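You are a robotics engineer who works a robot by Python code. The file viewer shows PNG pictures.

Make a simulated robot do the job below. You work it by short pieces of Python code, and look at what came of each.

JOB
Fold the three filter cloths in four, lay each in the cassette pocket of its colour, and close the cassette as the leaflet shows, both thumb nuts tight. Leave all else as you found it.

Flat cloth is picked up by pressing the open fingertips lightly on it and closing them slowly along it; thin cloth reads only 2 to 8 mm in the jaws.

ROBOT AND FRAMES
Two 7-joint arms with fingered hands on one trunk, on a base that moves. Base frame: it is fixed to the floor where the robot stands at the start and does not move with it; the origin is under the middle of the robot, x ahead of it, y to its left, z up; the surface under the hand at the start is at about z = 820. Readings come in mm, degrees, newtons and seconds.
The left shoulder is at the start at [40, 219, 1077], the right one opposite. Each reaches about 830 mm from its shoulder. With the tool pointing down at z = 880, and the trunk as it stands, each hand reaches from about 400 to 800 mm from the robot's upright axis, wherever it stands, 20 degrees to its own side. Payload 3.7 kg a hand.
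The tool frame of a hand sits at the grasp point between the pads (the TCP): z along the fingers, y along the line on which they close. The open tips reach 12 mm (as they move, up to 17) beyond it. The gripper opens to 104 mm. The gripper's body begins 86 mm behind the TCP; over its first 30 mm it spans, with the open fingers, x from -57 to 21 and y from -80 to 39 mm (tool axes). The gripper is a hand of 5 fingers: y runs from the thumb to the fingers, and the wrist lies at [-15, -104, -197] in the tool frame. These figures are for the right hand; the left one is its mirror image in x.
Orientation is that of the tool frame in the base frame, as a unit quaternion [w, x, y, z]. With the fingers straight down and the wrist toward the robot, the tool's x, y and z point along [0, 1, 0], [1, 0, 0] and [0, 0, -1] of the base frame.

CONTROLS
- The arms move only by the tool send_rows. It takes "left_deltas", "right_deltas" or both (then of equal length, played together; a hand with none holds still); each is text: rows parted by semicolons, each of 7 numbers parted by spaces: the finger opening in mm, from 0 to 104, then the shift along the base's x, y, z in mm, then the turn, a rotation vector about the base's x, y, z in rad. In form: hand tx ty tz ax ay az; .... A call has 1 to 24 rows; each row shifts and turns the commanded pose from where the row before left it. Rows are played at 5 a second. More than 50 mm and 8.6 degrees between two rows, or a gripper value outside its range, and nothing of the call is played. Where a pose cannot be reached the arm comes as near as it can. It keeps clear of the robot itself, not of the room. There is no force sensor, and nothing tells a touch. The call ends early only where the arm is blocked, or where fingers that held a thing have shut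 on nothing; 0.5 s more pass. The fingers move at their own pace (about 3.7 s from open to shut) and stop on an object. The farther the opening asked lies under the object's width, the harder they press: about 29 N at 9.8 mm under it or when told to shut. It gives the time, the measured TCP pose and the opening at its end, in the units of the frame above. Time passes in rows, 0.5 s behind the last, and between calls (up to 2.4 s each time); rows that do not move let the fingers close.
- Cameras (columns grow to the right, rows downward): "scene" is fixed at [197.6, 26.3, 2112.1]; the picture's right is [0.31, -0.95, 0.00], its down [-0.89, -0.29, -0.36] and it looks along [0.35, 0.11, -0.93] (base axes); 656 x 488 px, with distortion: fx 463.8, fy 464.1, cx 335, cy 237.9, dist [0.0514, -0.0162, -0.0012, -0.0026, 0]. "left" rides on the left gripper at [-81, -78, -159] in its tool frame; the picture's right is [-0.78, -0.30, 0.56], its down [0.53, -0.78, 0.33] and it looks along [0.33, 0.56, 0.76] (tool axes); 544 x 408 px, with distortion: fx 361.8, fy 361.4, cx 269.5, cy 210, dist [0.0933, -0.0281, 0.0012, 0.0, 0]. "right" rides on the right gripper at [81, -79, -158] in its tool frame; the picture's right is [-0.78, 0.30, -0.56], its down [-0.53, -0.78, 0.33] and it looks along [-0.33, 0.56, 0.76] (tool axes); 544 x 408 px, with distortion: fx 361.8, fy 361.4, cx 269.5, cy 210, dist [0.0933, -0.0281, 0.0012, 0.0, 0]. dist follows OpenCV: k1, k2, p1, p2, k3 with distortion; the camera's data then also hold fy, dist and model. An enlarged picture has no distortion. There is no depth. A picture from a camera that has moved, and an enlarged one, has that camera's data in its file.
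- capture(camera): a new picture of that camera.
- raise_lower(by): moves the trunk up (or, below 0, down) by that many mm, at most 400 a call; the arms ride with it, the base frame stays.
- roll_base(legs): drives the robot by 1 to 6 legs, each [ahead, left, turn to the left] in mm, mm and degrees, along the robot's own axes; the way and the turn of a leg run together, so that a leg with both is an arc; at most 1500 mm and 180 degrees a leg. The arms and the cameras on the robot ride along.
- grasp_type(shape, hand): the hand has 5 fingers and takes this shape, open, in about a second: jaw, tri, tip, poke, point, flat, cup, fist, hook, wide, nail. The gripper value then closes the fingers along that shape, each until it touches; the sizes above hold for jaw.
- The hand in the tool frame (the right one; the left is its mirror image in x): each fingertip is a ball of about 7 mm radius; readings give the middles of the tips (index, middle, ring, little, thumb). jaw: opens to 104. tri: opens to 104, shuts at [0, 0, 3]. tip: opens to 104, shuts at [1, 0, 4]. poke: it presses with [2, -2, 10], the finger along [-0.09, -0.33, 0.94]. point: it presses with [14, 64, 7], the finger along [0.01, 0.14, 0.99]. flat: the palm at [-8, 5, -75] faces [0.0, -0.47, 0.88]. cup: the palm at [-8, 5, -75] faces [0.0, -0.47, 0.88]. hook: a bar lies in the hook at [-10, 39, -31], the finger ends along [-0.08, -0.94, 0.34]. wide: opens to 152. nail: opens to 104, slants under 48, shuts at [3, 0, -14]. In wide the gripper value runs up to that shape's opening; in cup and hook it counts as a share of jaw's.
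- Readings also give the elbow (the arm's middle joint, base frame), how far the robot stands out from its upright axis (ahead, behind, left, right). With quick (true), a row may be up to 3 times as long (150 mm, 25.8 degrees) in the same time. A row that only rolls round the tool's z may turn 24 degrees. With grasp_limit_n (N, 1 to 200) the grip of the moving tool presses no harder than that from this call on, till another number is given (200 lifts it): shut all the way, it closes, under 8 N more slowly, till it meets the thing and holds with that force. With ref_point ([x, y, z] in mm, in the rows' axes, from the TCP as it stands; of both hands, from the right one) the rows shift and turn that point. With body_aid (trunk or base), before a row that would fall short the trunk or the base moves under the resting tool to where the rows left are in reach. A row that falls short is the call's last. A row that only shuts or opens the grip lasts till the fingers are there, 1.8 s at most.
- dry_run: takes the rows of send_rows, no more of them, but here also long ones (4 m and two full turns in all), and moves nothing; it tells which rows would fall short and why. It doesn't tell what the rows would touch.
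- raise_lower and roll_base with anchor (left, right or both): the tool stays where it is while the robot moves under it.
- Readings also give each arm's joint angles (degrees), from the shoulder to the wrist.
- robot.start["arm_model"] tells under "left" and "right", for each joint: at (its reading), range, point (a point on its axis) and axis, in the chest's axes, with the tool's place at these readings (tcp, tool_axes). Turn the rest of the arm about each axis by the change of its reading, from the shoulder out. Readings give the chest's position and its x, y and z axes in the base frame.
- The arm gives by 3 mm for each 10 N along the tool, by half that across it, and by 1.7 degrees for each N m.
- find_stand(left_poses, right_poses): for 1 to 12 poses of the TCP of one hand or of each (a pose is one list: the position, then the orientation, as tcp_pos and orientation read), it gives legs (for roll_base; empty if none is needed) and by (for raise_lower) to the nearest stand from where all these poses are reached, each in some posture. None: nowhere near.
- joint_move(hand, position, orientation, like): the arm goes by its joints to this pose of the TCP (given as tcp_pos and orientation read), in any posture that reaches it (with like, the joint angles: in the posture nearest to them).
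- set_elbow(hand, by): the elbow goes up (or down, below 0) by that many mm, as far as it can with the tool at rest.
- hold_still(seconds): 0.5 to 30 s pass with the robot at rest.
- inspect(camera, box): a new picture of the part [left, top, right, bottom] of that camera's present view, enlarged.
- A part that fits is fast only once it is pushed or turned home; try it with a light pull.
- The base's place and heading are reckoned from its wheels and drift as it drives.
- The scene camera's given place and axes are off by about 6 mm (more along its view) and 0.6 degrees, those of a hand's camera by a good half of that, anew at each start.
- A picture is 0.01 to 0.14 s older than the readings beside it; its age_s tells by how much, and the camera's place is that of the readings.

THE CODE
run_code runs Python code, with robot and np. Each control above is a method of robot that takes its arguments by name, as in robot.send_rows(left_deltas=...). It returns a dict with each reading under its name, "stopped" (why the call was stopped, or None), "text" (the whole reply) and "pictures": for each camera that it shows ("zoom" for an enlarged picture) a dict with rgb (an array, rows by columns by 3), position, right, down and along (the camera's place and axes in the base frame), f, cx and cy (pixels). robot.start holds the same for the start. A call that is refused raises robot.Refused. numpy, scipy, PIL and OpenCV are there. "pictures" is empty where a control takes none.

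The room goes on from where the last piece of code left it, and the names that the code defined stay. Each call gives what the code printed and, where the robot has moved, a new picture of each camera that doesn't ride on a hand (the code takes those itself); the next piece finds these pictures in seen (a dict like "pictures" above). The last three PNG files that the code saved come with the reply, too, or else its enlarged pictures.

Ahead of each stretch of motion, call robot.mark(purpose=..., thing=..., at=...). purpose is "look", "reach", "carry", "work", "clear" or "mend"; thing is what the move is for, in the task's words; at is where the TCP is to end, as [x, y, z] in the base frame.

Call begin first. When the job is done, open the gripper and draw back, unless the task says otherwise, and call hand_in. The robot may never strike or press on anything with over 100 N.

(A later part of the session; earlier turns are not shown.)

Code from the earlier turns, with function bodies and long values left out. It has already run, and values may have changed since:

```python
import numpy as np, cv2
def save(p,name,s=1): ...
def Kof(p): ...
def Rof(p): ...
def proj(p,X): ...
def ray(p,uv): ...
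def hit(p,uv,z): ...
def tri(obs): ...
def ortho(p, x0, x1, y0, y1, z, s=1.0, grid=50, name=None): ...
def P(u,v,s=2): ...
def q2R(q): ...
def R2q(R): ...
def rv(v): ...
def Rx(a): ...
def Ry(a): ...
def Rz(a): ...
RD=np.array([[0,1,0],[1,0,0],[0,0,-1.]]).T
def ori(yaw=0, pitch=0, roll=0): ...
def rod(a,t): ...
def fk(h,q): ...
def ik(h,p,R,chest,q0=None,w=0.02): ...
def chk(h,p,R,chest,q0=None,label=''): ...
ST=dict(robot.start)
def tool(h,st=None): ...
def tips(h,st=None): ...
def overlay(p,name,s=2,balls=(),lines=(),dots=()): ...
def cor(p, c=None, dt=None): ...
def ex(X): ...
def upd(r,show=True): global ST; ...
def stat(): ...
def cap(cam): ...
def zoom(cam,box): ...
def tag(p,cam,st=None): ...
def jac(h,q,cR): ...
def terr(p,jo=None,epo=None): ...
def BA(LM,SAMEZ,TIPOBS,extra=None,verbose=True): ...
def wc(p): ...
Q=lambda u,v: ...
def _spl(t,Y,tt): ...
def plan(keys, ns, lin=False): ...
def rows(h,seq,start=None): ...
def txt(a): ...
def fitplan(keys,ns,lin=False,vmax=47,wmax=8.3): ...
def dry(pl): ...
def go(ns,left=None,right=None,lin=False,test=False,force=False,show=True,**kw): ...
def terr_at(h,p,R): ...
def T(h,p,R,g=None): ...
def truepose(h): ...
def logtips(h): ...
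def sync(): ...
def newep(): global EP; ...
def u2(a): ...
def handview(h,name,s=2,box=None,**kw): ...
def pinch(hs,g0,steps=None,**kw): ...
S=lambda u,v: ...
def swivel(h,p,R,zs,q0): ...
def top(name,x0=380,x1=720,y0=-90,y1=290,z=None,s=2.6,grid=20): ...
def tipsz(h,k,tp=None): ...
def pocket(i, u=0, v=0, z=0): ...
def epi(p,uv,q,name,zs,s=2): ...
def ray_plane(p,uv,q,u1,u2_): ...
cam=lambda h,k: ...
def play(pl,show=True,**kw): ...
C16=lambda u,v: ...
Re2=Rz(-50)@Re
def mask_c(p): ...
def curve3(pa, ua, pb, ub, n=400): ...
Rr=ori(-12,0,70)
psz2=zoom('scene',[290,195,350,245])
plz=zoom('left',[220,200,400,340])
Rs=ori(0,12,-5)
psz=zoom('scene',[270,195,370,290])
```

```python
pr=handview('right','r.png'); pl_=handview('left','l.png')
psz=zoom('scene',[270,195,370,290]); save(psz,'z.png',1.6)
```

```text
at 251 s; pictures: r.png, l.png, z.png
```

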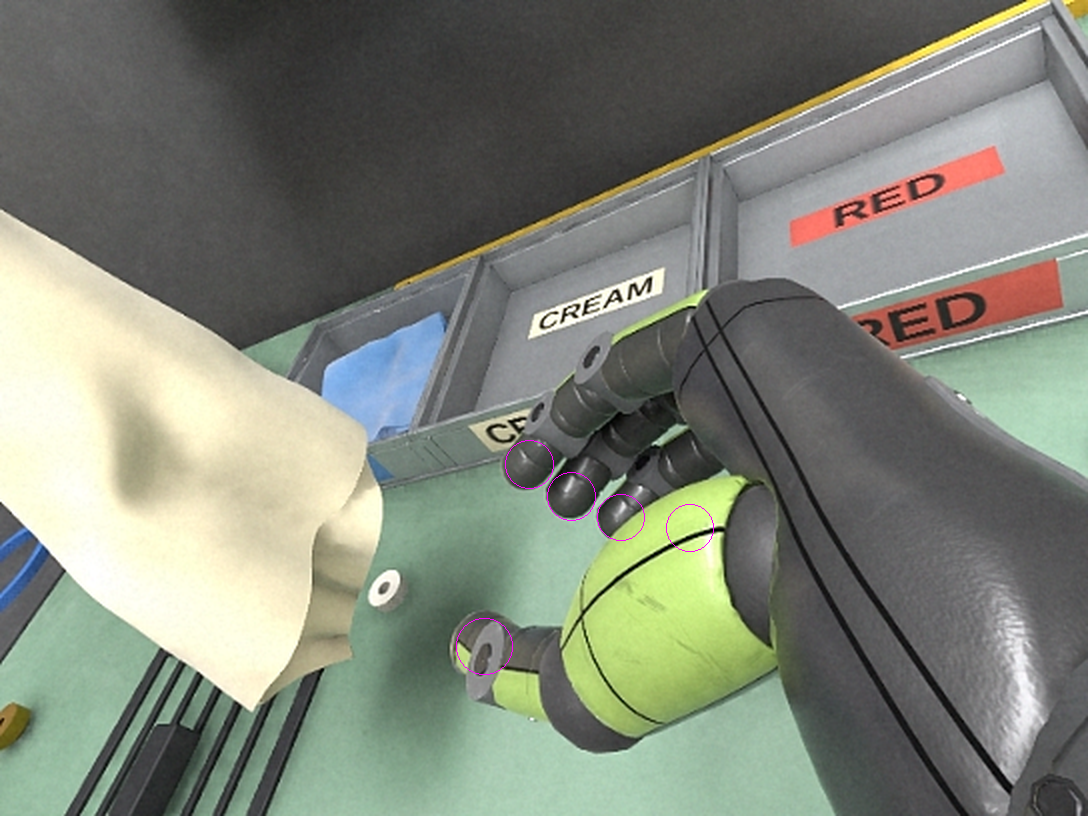

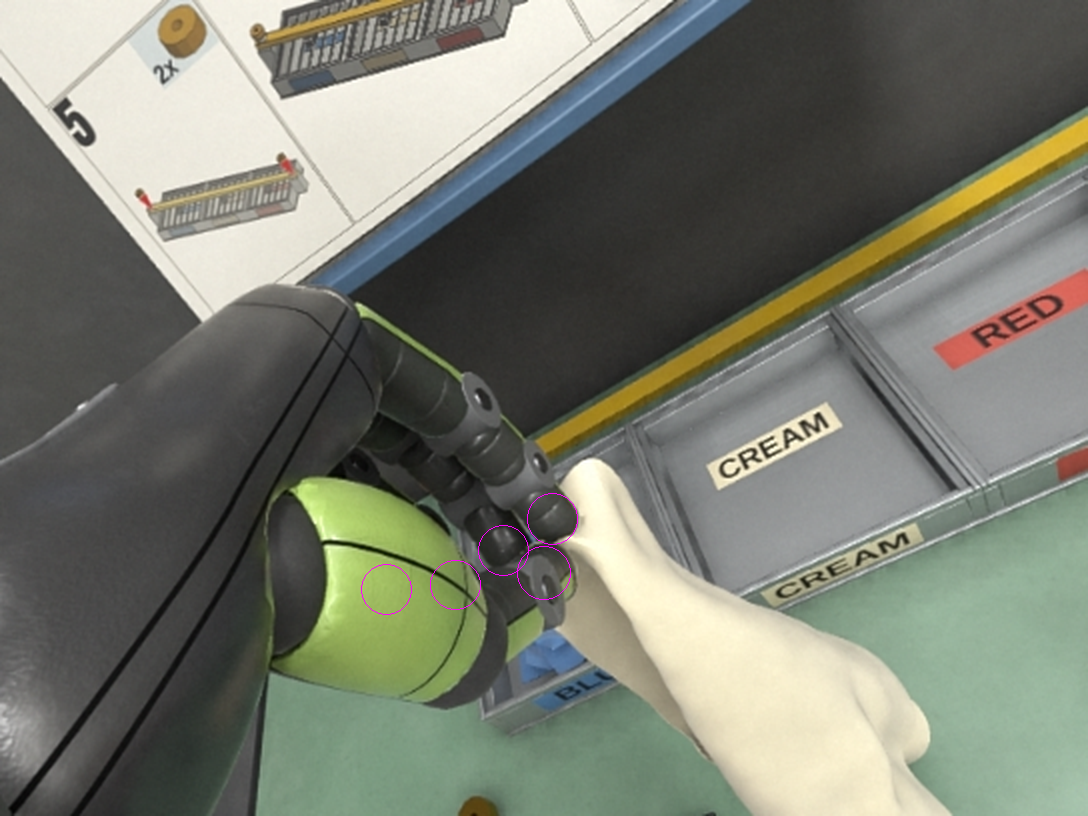

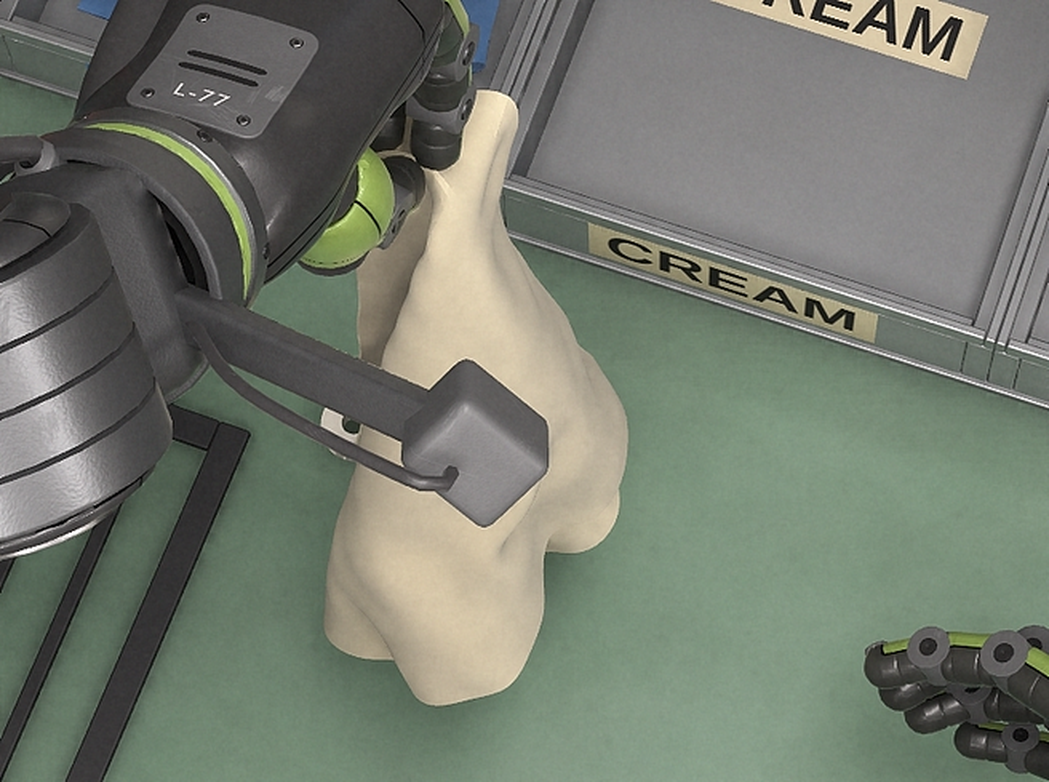

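```python
prz=zoom('right',[60,170,260,370]); save(prz,'rz.png',1.6)
psz=zoom('scene',[290,235,350,285]); save(psz,'z.png',1.6)
plz=zoom('left',[330,270,520,408]); save(plz,'lz.png',1.6)
```

```text
at 251 s; pictures: rz.png, z.png, lz.png
```

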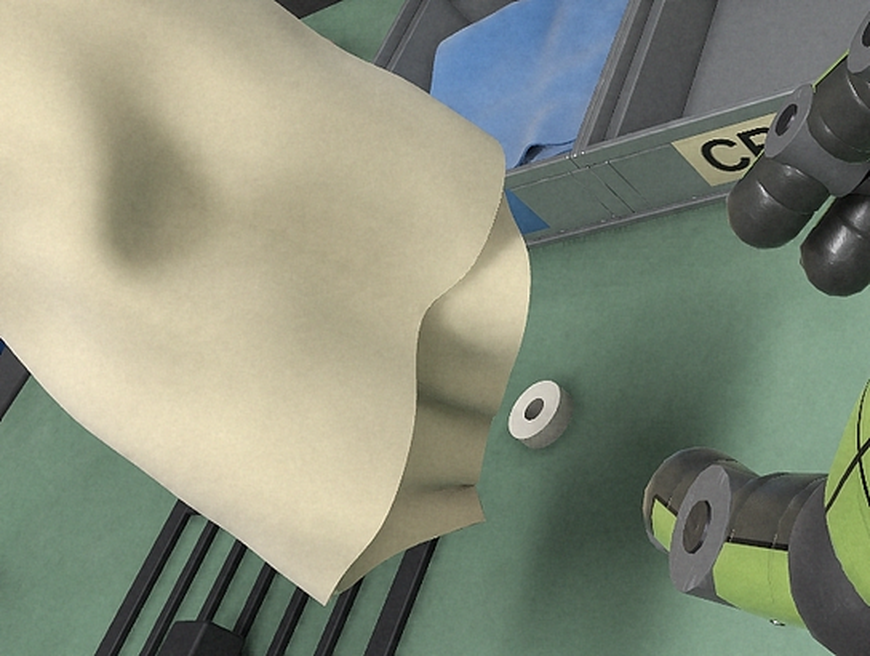

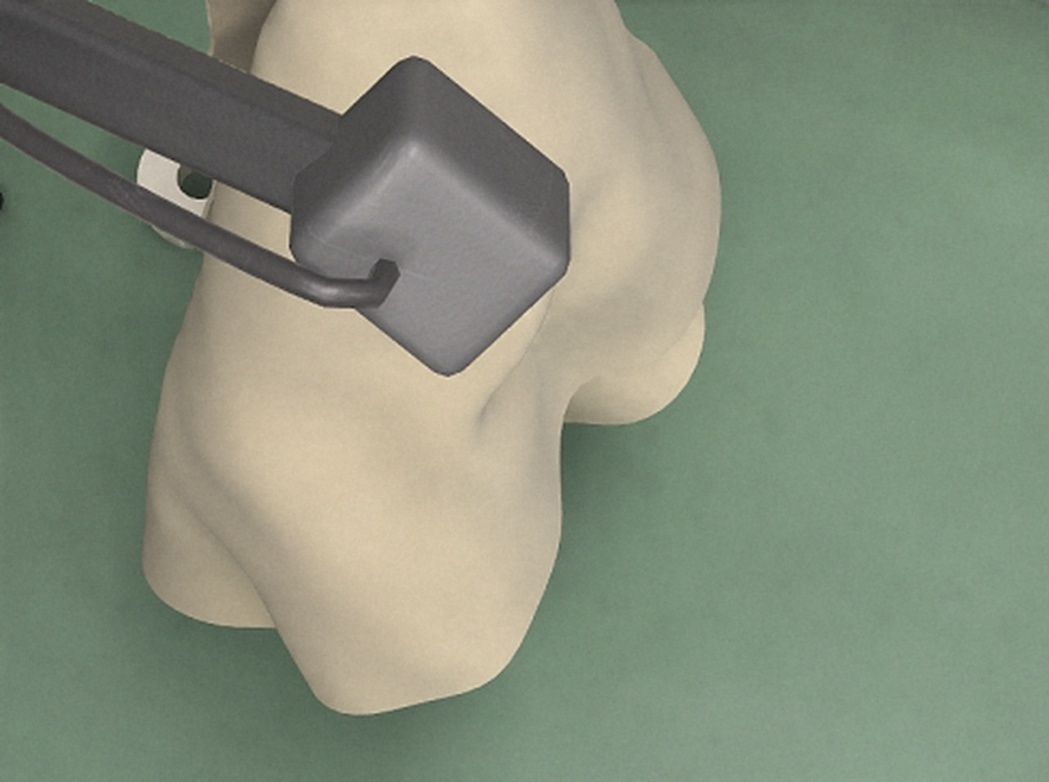

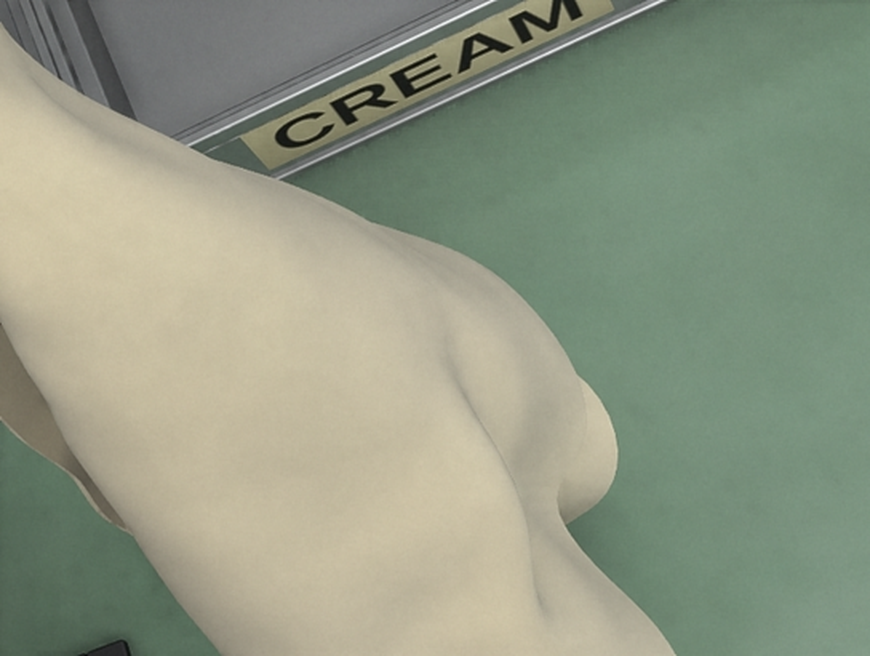

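```python
psz3=zoom('scene',[295,195,335,235]); plz3=zoom('left',[240,205,360,335])
tl,Rl=truepose('left'); tips=np.array(ST['left_fingertips'])@Rl.T+tl
overlay(wc(psz3),'z.png',s=1.6,balls=[(t,7) for t in tips]); overlay(wc(plz3),'lz.png',s=1.6,balls=[(t,7) for t in tips])
t2=np.array([578.,198,1200]); overlay(wc(psz2),'z2.png',s=1.6,balls=[(t2+Re2@t,7) for t in np.array(ST['left_fingertips'])])
```

```text
at 251 s; pictures: z.png, lz.png, z2.png
```

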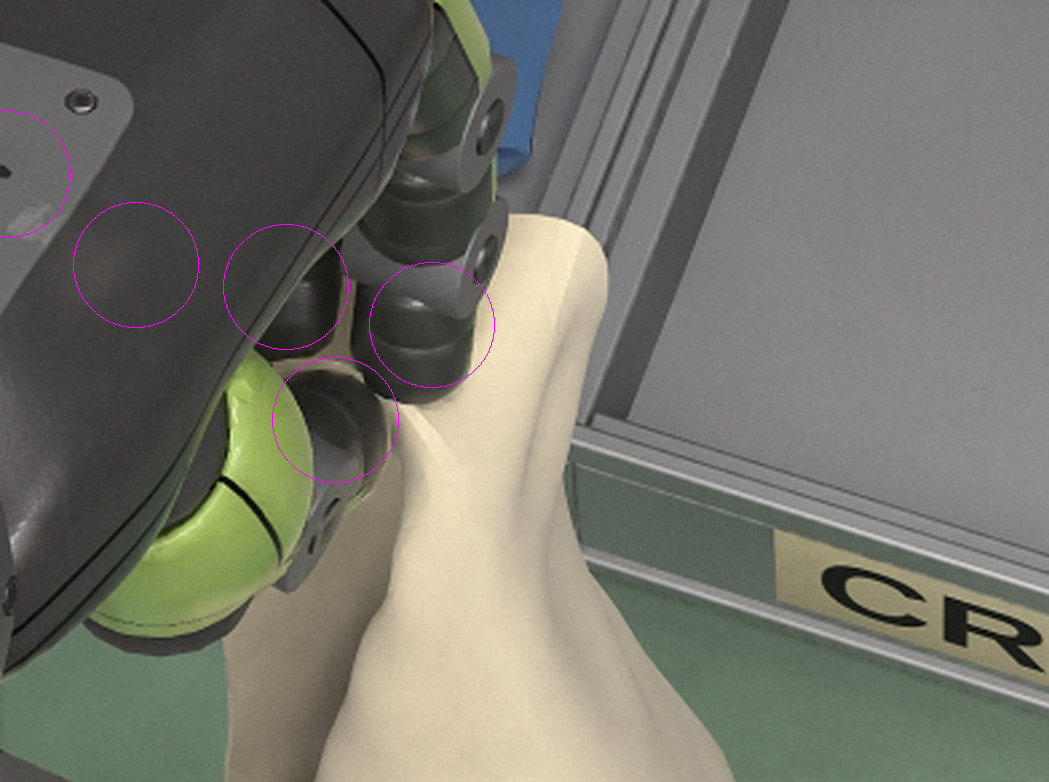

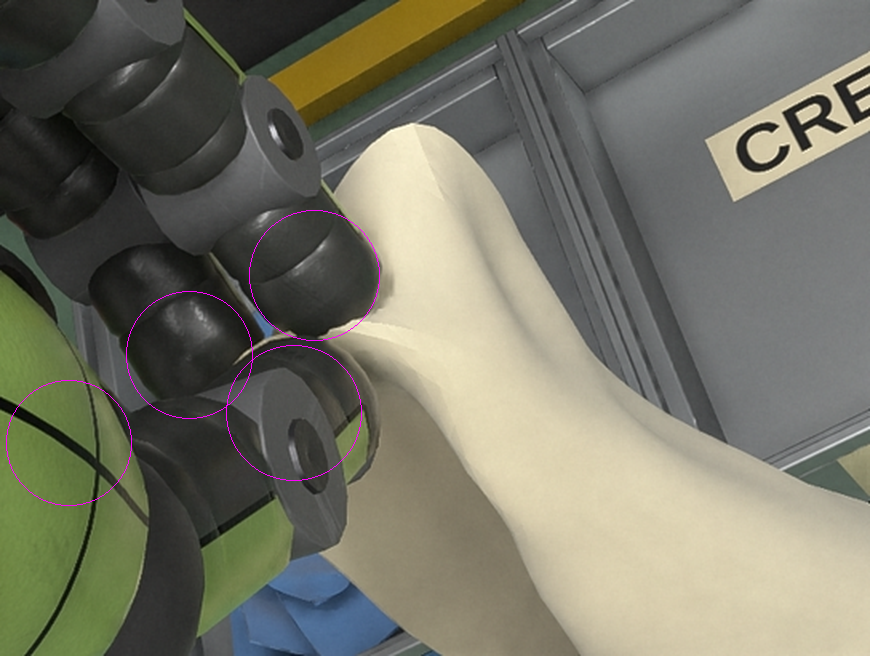

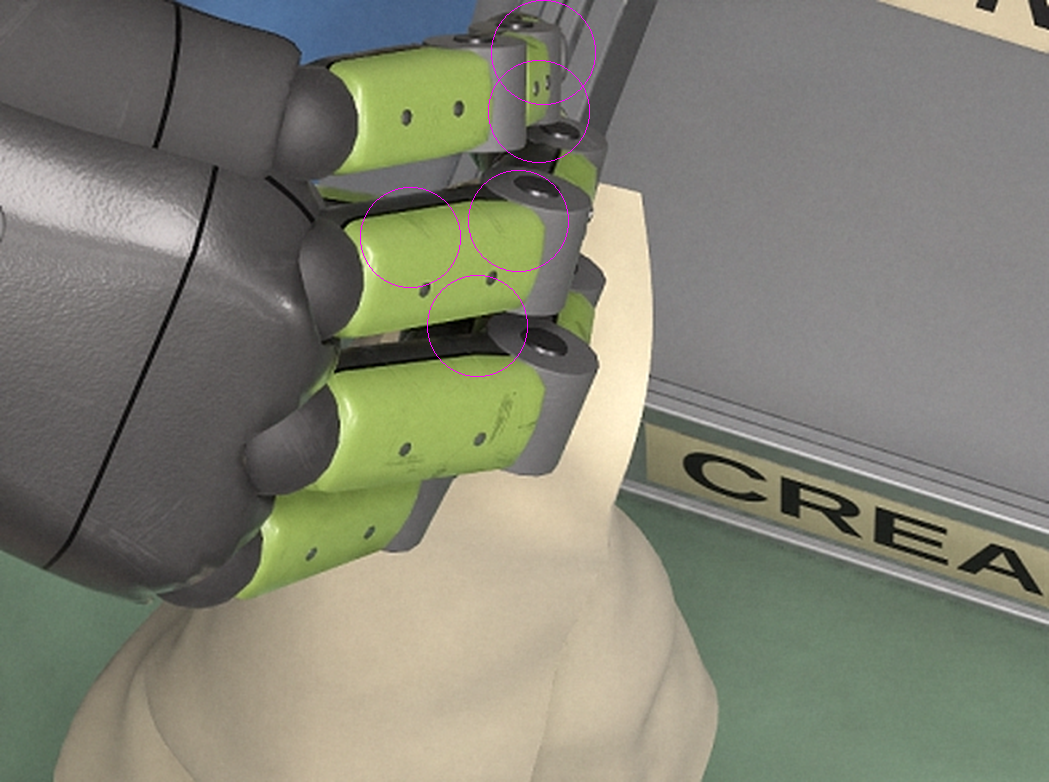

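```python
ch=np.array(ST['chest position'])
for yaw_,pit,rol in [(50,0,-45),(70,0,-45),(90,0,-45),(70,15,-45),(90,15,-30),(70,0,-60)]:
    chk('left',[590,240,1200],ori(yaw_,pit,rol),ch,ST['left_joint angles'],str((yaw_,pit,rol)))
pl=go([12],left=[(np.array([590,240,1200.]),ori(70,0,-45),0)],test=True)
```

```text
(50, 0, -45) left [590, 240, 1200] err 0.0 q [ 101.   34.  -64.  106.   52. -102.  124.] marg 13 j6 elb [ 343.  506. 1188.]
(70, 0, -45) left [590, 240, 1200] err 0.0 q [ 121.   27.  -91.  101.   64. -105.  150.] marg 10 j6 elb [ 326.  469. 1279.]
(90, 0, -45) left [590, 240, 1200] err 0.0 q [ 137.   12. -114.   89.   84. -102.  167.] marg 5 j7 elb [ 296.  391. 1351.]
(70, 15, -45) left [590, 240, 1200] err 0.0 q [ 129.   22. -104.  104.   61. -104.  150.] marg 11 j6 elb [ 314.  444. 1313.]
(90, 15, -30) left [590, 240, 1200] err 0.0 q [ 137.    0. -122.   73.   91. -108.  145.] marg 7 j6 elb [ 299.  328. 1353.]
(70, 0, -60) left [590, 240, 1200] err 0.0 q [ 111.   31.  -83.  112.   46. -108.  158.] marg 7 j6 elb [ 340.  488. 1232.]
test 12 rows: every row is in reach
at 251 s; pictures: scene
```

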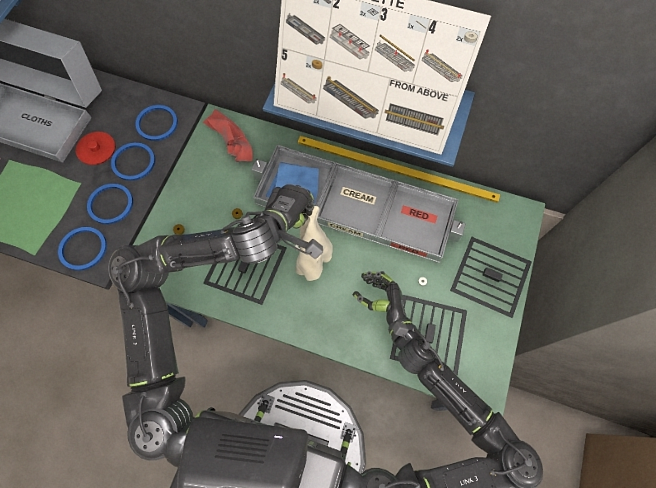

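```python
go([12],left=[(np.array([600,270,1200.]),ori(58,0,-45),0)],right=[(np.array([500,90,968.]),ori(-20,0,68),36)])
pr=handview('right','r.png'); pl_=handview('left','l.png')
psz=zoom('scene',[255,185,355,280]); save(psz,'z.png',1.6)
```

```text
left [ 599.6  269.7 1199.7] err [-0.4 -0.3 -0.3] [-0.1 -0.1 -0. ] w 7.8 q [102, 34, -65, 105, 50, -107, 127]
right [499.8  90.4 967.8] err [-0.2  0.4 -0.2] [ 0.3 -0.2  0.1] w 35.3 q [48, 51, -66, 133, 6, -50, 138]
t 254.8 chest [37.8, 126.9, 1125.2] base [35.8, 128.1, -0.3]
at 256 s; pictures: scene, r.png, l.png, z.png
```

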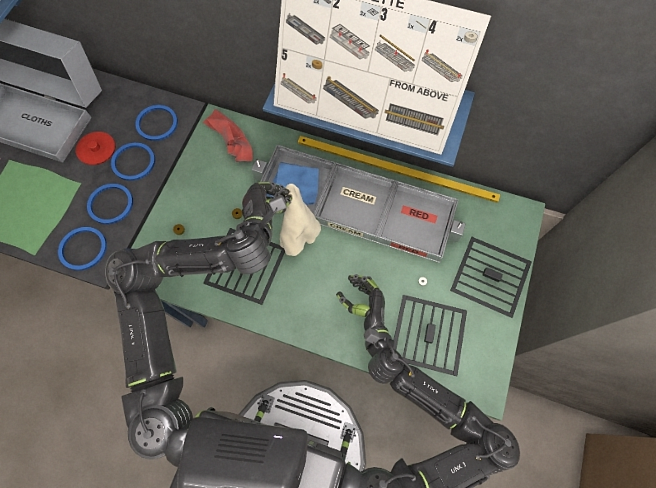

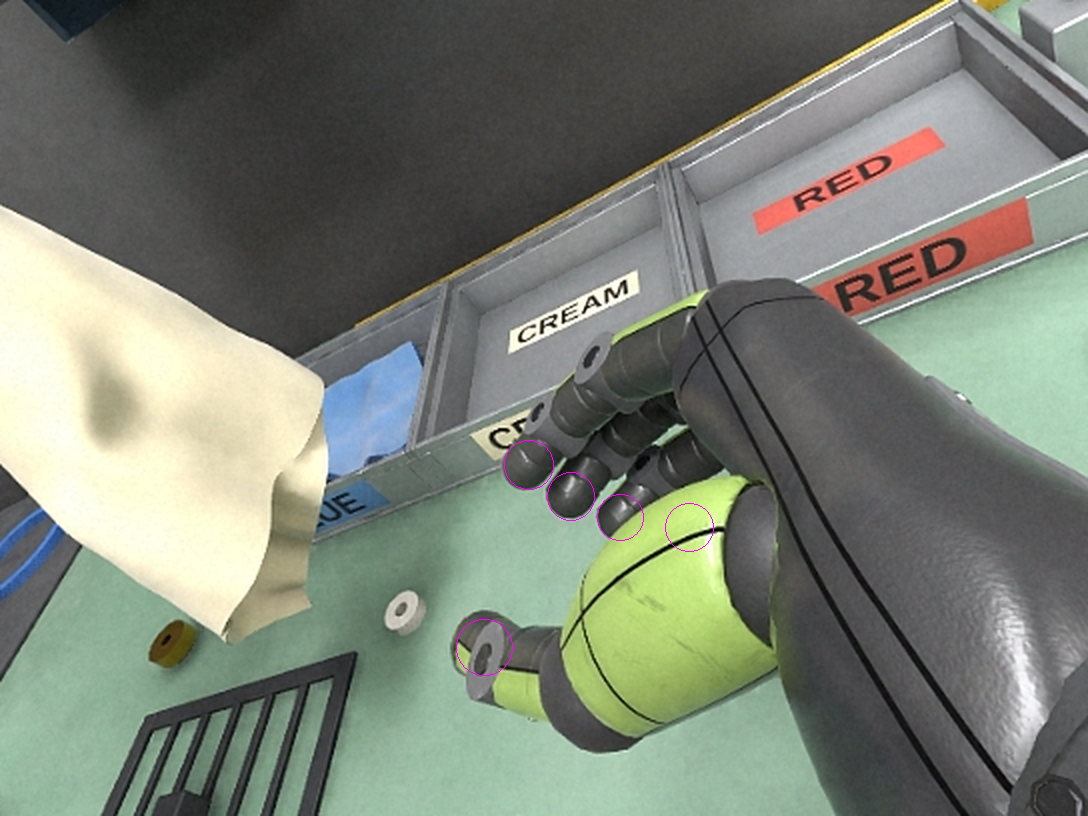

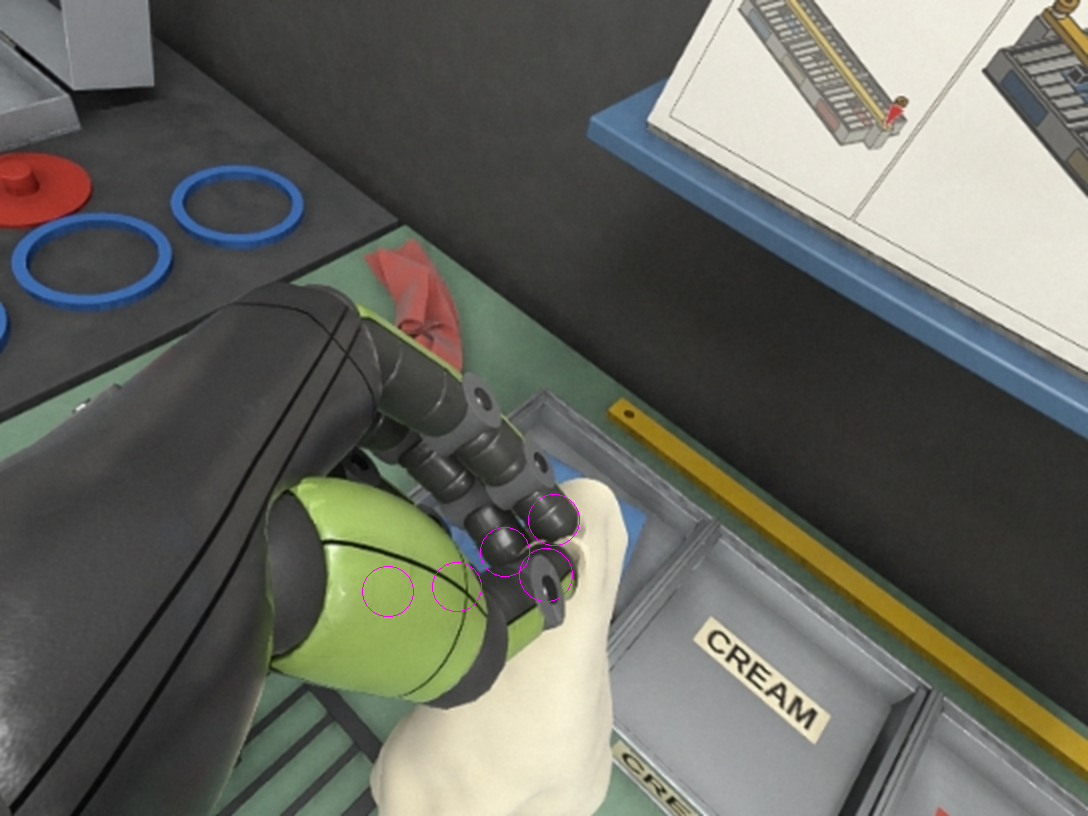

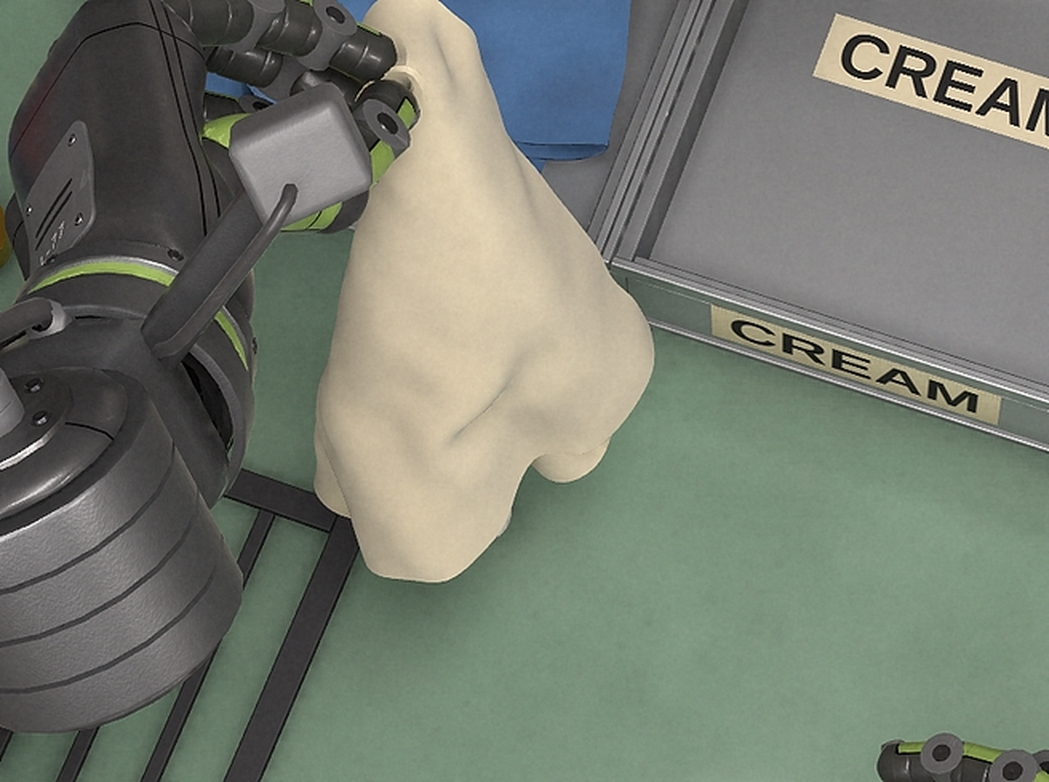

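```python
Re3=Rz(-35)@Ry(-66)@Rz(-82)@RD
ch=np.array(ST['chest position'])
chk('left',[590,205,1200],Re3,ch,[92,35,-51,84,109,-74,-72]); chk('right',[535,70,1000],ori(0,0,50),ch,ST['right_joint angles']); chk('right',[535,185,972],ori(0,0,50),ch,ST['right_joint angles'])
pl=go([9,10],left=[(np.array([595,235,1200.]),Rz(20)@Ry(-20)@Rz(-50)@RD,0),(np.array([590,205,1200.]),Re3,0)],right=[(np.array([520,75,985.]),ori(-10,0,58),30),(np.array([540,75,1000.]),ori(0,0,50),24)],test=True)
```

```text
left [590, 205, 1200] err 0.0 q [ 76.  37. -36.  91. 108. -65. -92.] marg 50 j6 elb [ 334.  524. 1078.]
 right [535, 70, 1000] err 0.0 q [ 66.  51. -62. 117.  62. -48.  84.] marg 27 j4 elb [ 275. -329. 1046.]
 right [535, 185, 972] err 0.0 q [ 64.  31. -67. 112.  43. -55.  97.] marg 32 j4 elb [ 333. -242. 1011.]
test 28 rows: every row is in reach
at 256 s; pictures: scene
```

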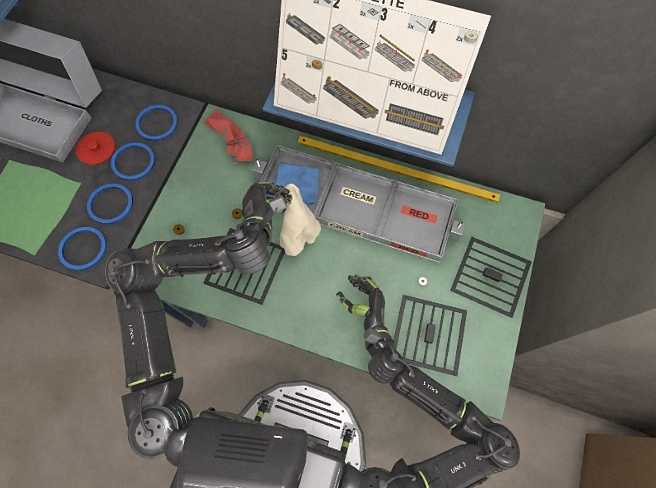

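```python
play(pl)
pr=handview('right','r.png')
psz=zoom('scene',[275,215,365,290]); save(psz,'z.png',1.6)
```

```text
left [ 589.4  205.8 1200.3] err [-0.6  0.8  0.3] [-0.1  0.1  0.2] w 7.8 q [84, 43, -50, 92, 118, -56, -96]
right [540.2  75.5 999.7] err [ 0.2  0.5 -0.3] [-0.1 -0.  -0.2] w 25.1 q [80, 53, -80, 116, 62, -39, 91]
t 262.3 chest [38.0, 127.1, 1126.0] base [35.8, 128.1, -0.3]
at 263 s; pictures: scene, r.png, z.png
```

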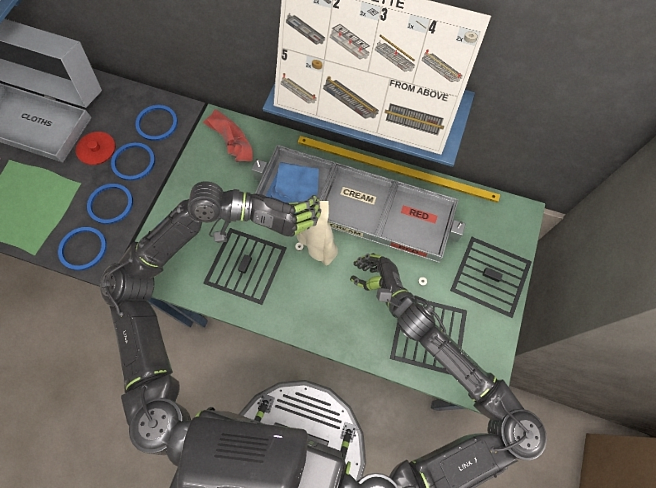

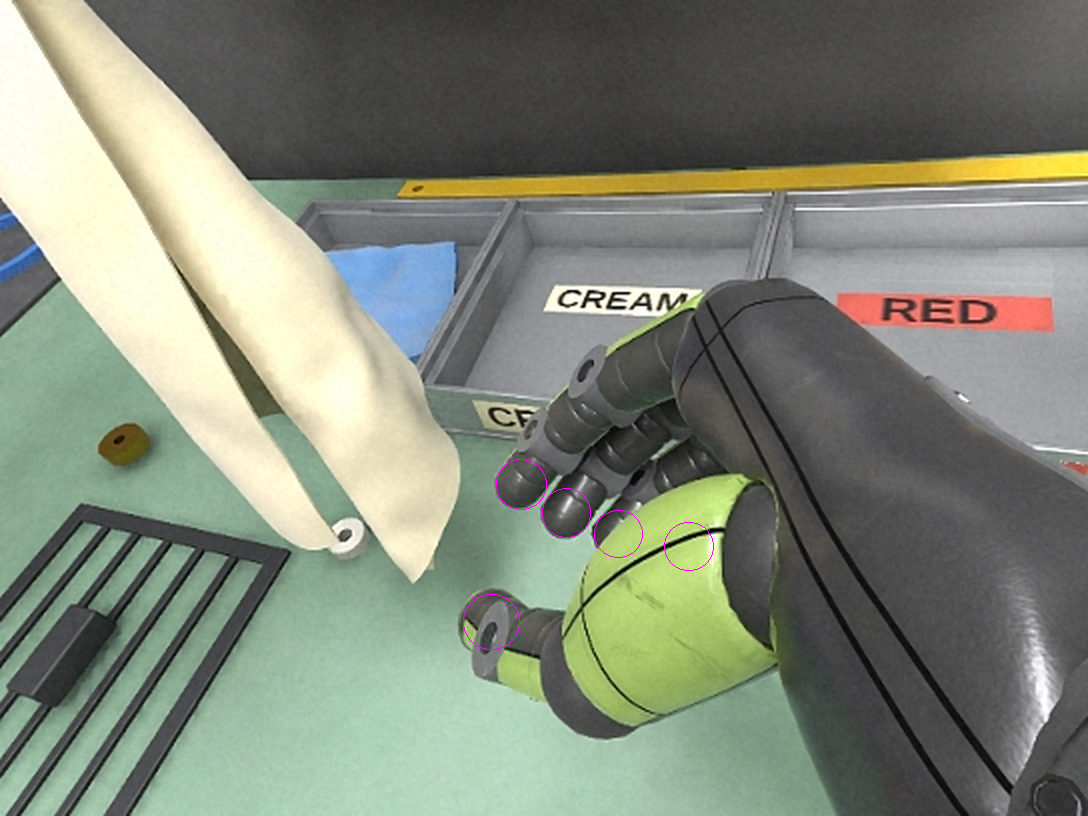

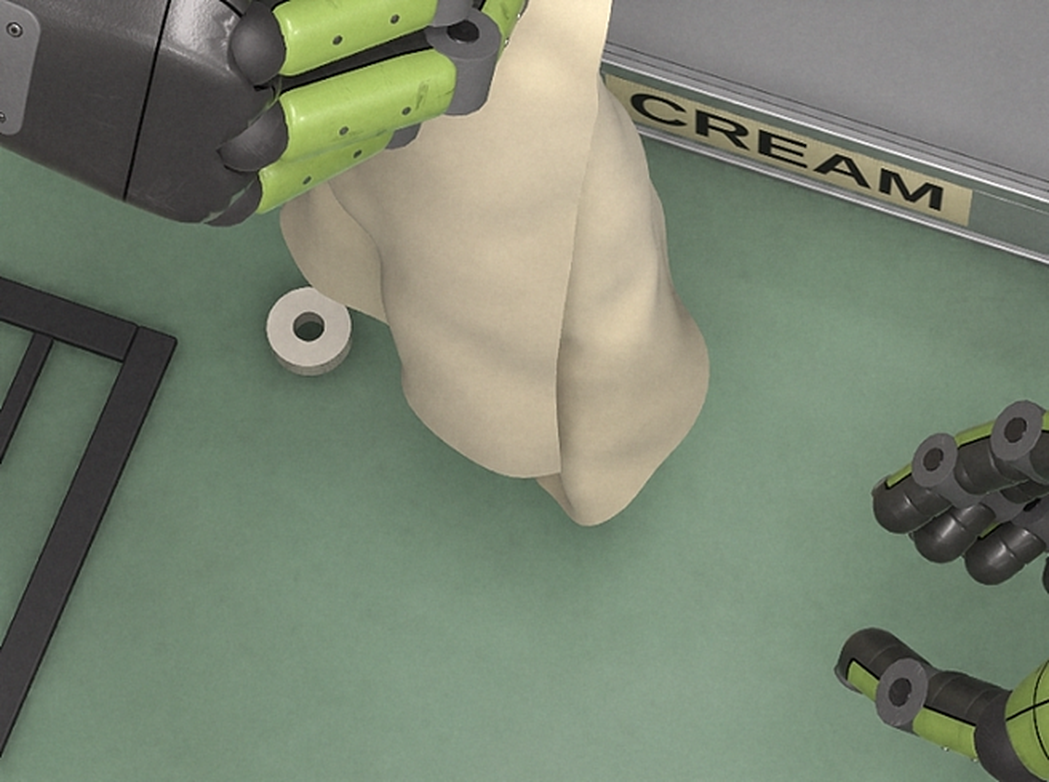

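```python
prz=zoom('right',[50,110,270,310]); save(prz,'rz.png',1.6)
psz=zoom('scene',[295,228,355,273]); save(psz,'z.png',1.6)
```

```text
at 263 s; pictures: rz.png, z.png
```

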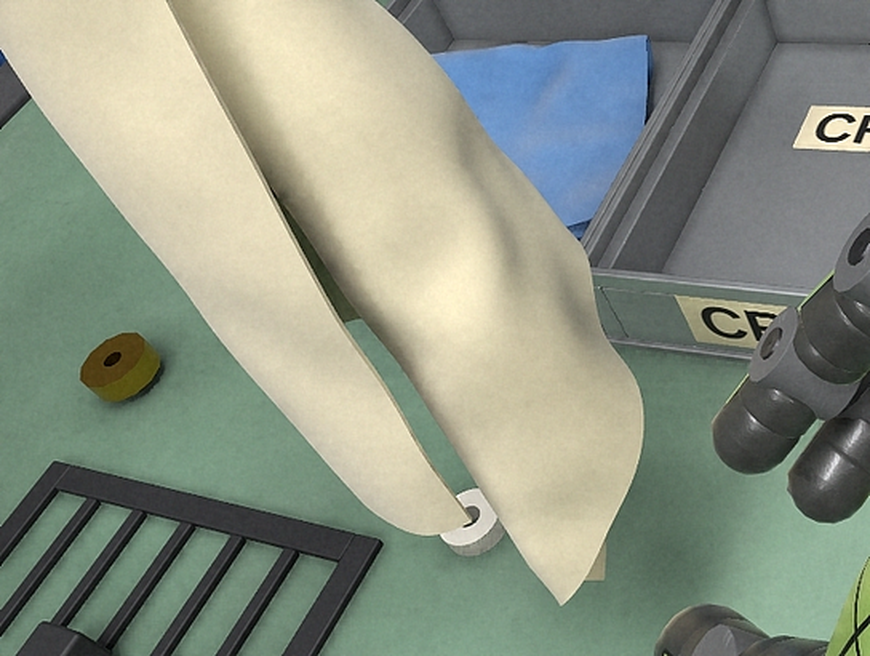

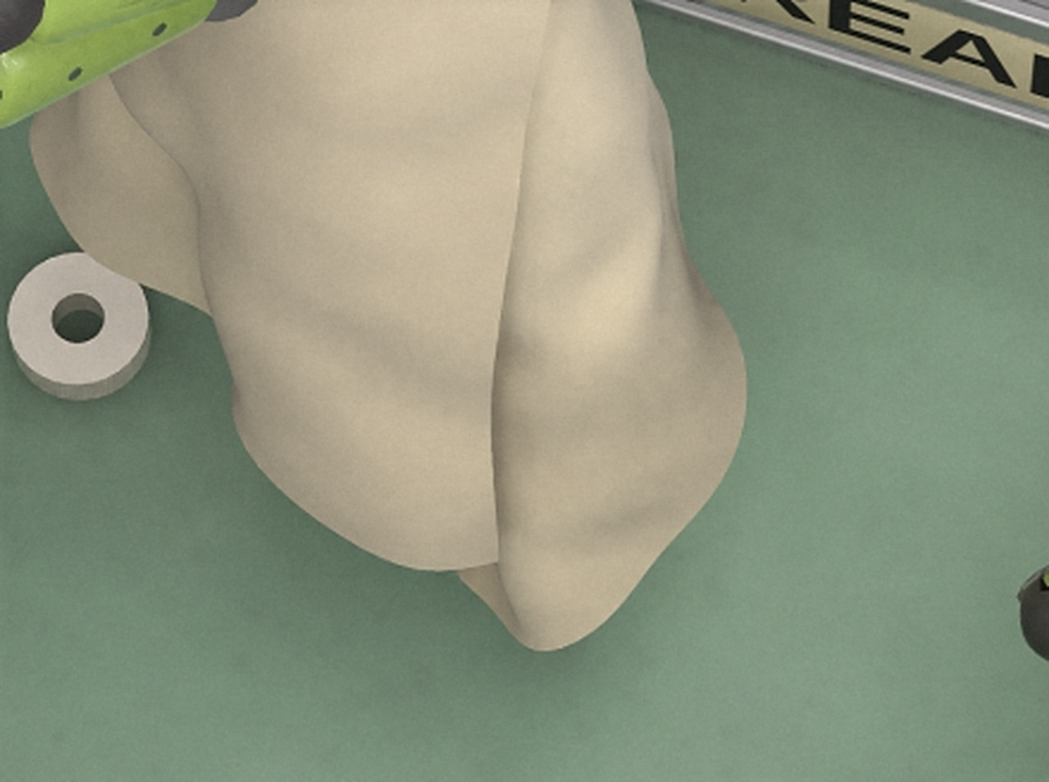

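```python
a_,b_=wc(prz),wc(psz)
print('corner',tri([(a_,S(470,522)),(b_,S(498,563))]))
print('edge');[print(x) for x in curve3(a_,[S(*u) for u in [(435,468),(390,395),(345,322),(275,200),(200,60)]],b_,[S(*u) for u in [(498,563),(494,480),(491,420),(500,320),(517,210),(535,90),(550,0)]])]
print('hem');[print(x) for x in curve3(a_,[S(*u) for u in [(450,531),(430,535),(390,522)]],b_,[S(*u) for u in [(498,563),(440,571),(380,555),(300,510),(240,435)]])]
print('inner hem');[print(x) for x in curve3(a_,[S(*u) for u in [(563,604),(600,545),(630,490),(643,430),(630,375)]],b_,[S(*u) for u in [(520,635),(545,651),(600,625),(660,555),(720,480),(746,400),(735,335)]])]
print(tri([(a_,S(563,604)),(b_,S(540,651))]))
print(truepose('left')[0],truepose('right')[0], a_['position'])
# the inner layer's near silhouette as rays from the right camera
for u in [(500,510),(470,465),(440,420),(400,360)]:
    v=ray(a_,S(*u)); o=a_['position']; print(u,[ (o+v*(y-o[1])/v[1]).round(0).tolist() for y in (150,165,180)])
```

```text
corner (array([556.1, 176.2, 949.2]), array([0.2, 0.2]))
edge
(array([558.4, 176.7, 968.6]), array([0., 0.]))
(array([562.2, 178. , 991. ]), array([0., 0.]))
(array([ 564.6,  177.6, 1012.6]), array([0.1, 0.1]))
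(array([ 568.8,  176.4, 1043.1]), array([0., 0.]))
(array([ 573. ,  174.8, 1071.8]), array([0.1, 0.1]))
hem
(array([554.3, 182.9, 945.8]), array([0., 0.]))
(array([555.1, 192.9, 939.4]), array([0., 0.]))
(array([550.1, 192.9, 954.5]), array([0.2, 0.2]))
inner hem
(array([558.6, 171.7, 904.2]), array([0.4, 0.4]))
(array([568.7, 158. , 921.4]), array([0., 0.]))
(array([581.2, 151.7, 929.3]), array([0., 0.]))
(array([592.7, 148.9, 939.7]), array([0.1, 0.1]))
(array([601.7, 152.4, 950.1]), array([0., 0.]))
(array([557.8, 170.9, 905.6]), array([0.2, 0.2]))
[ 587.06331302  203.7169823  1199.85146027] [ 537.08221285   79.5069443  1003.80072942] [ 457.53462888    5.68988707 1166.87489607]
(500, 510) [[548.0, 150.0, 976.0], [557.0, 165.0, 956.0], [567.0, 180.0, 936.0]]
(470, 465) [[549.0, 150.0, 991.0], [558.0, 165.0, 973.0], [568.0, 180.0, 954.0]]
(440, 420) [[550.0, 150.0, 1005.0], [560.0, 165.0, 988.0], [569.0, 180.0, 971.0]]
(400, 360) [[551.0, 150.0, 1022.0], [561.0, 165.0, 1007.0], [571.0, 180.0, 992.0]]
at 263 s; pictures: none, as the robot has not moved
```

```python
Rr=ori(-22,0,50); g=28; it=np.array([6,g/2+7,3.5])
ks=[T('right',np.array(q,float)-Rr@it,Rr,g) for q in [(580,148,1042),(577,167,1012),(573,181,984),(570,193,966)]]
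go([6,3,3,3],right=ks)
prz=zoom('right',[150,170,370,350]); save(prz,'rz.png',1.6)
psz=zoom('scene',[290,222,365,278]); save(psz,'z.png',1.6)
```

```text
left [ 590.1  206.7 1200. ] err [0.1 1.7 0. ] [-0.1  0.1  0.1] w 7.8 q [84, 43, -50, 92, 118, -56, -96]
right [550.5 190.8 958.8] err [-0.5 -0.8 -0.4] [-0.3  0.1  0. ] w 28.8 q [75, 25, -84, 114, 23, -72, 134]
t 266.6 chest [38.2, 128.0, 1126.0] base [35.8, 128.1, -0.3]
at 267 s; pictures: scene, rz.png, z.png
```

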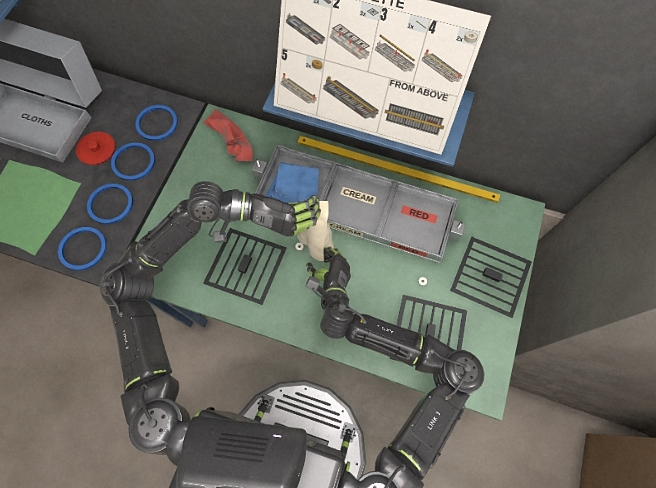

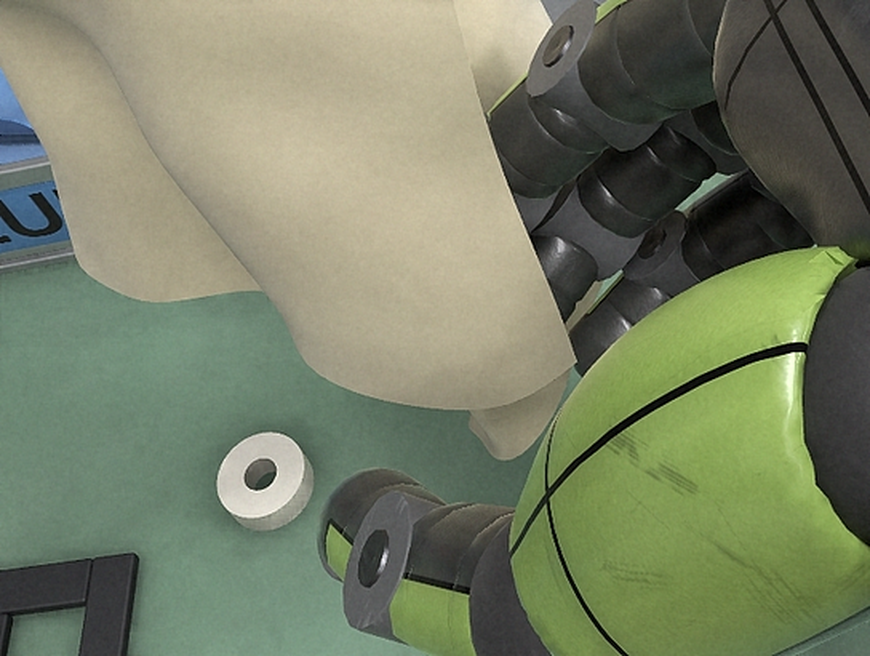

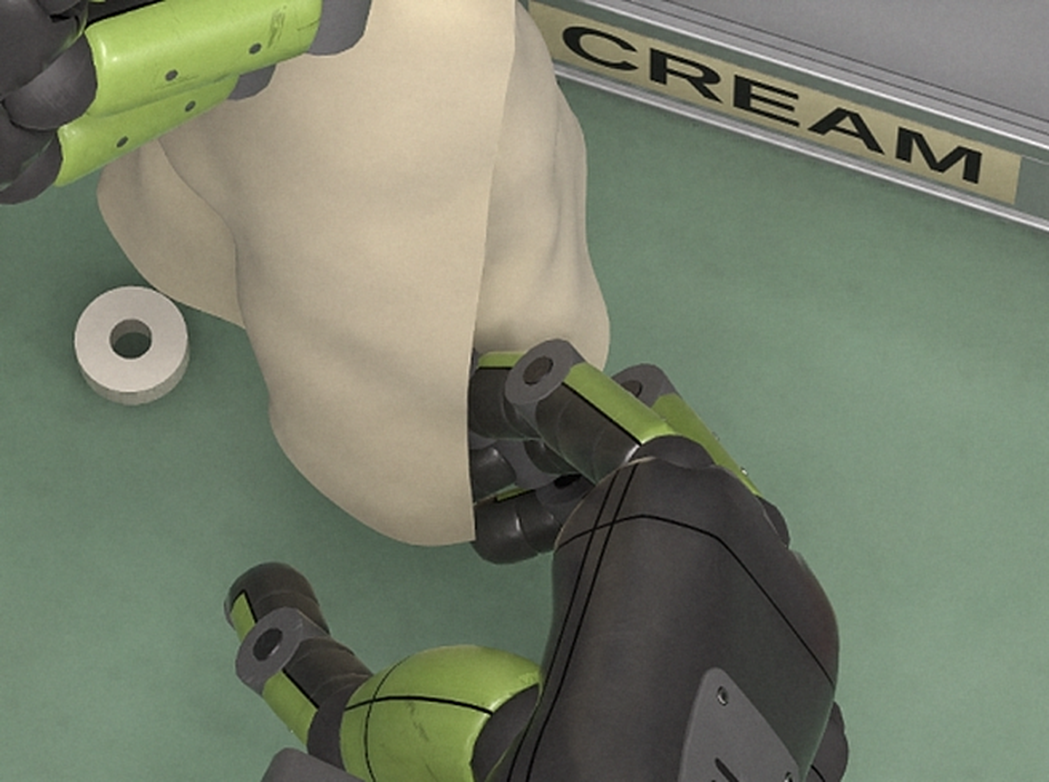

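```python
prz=zoom('right',[150,170,370,350]); psz=zoom('scene',[290,222,365,278]); save(prz,'rz.png',1.6)
a_,b_=wc(prz),wc(psz)
print('corner',tri([(a_,S(577,363)),(b_,S(474,540))]))
[print(x) for x in curve3(a_,[S(*u) for u in [(550,295),(510,190)]],b_,[S(*u) for u in [(474,540),(470,470),(468,400),(476,320),(488,220)]])]
[print(x) for x in curve3(a_,[S(*u) for u in [(530,393),(470,409),(400,404)]],b_,[S(*u) for u in [(474,540),(425,546),(380,533),(320,490),(275,430)]])]
tp_,tR_=truepose('right'); print(tp_, (np.array(ST['right_fingertips'])@tR_.T+tp_).round(0))
```

```text
corner (array([557.4, 176. , 944.5]), array([0.6, 0.6]))
(array([564.6, 178.3, 954.2]), array([0., 0.]))
(array([569. , 179.6, 976.3]), array([0., 0.]))
(array([552.9, 184.4, 945.9]), array([0., 0.]))
(array([554.7, 195. , 941.3]), array([0., 0.]))
(array([559.7, 207.3, 938.4]), array([0., 0.]))
[547.04882222 194.71249109 962.77704026] [[570. 193. 964.]
 [566. 183. 952.]
 [561. 170. 942.]
 [556. 151. 938.]
 [528. 205. 960.]]
at 267 s; pictures: rz.png
```

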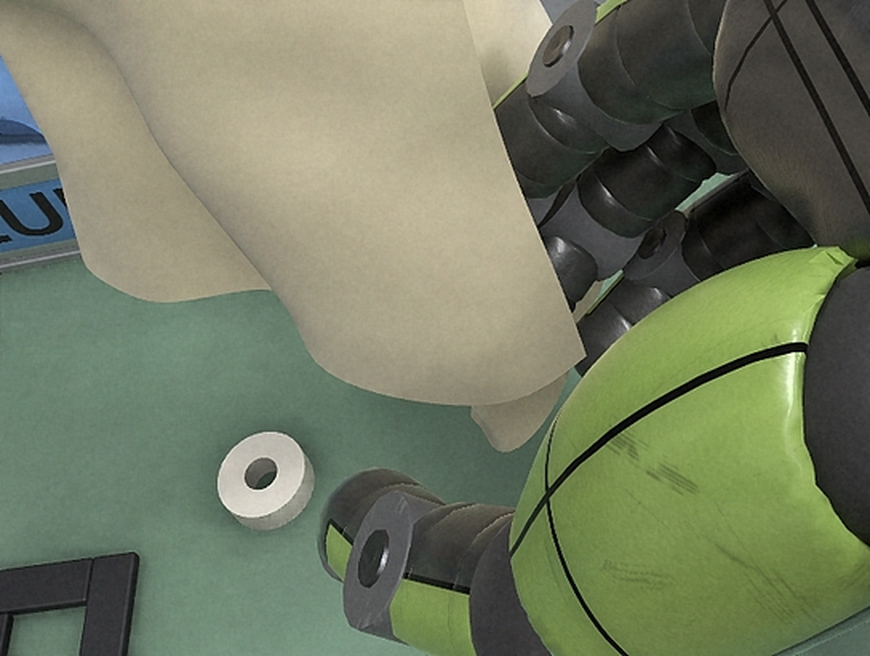

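```python
robot.mark(purpose='reach',thing='second corner of the cream filter cloth',at=[558,190,963])
seq=[(-20,56,26,(569,193,965)),(-17,63,23,(568,193.5,966.5)),(-14,70,20,(567,194,968)),(-14,70,16,(566,194,968)),(-14,70,12,(566,194,968)),(-14,70,0,(565,194,968))]
pl={'right':[]}
for y_,r_,g_,q in seq:
    R_=ori(y_,0,r_); pl['right'].append(T('right',np.array(q,float)-R_@np.array([6,max(g_,2)/2+7,3.5]),R_,float(g_)))
pl['right']+= [pl['right'][-1]]*2
play(pl,grasp_limit_n=7); logtips('right')
prz=zoom('right',[150,170,370,350]); save(prz,'rz.png',1.6)
psz=zoom('scene',[290,222,365,278]); save(psz,'z.png',1.6)
```

```text
left [ 590.1  206.4 1200. ] err [0.1 1.4 0. ] [-0.1  0.1  0.1] w 7.8 q [84, 43, -50, 92, 118, -56, -96]
right [557.5 187.6 958.7] err [-0.5 -1.1  0.4] [-0.  0.  0.] w 0.0 q [62, 34, -79, 113, 6, -44, 143]
t 269.0 chest [38.2, 127.7, 1126.0] base [35.8, 128.1, -0.3]
right jaw 0.0 [[6.7, 5.3, 5.6], [-11.7, 3.7, 4.1], [-26.7, 0.0, 1.2], [-42.9, 3.7, -12.1], [-0.8, -7.5, 3.3]]
at 269 s; pictures: scene, rz.png, z.png
```

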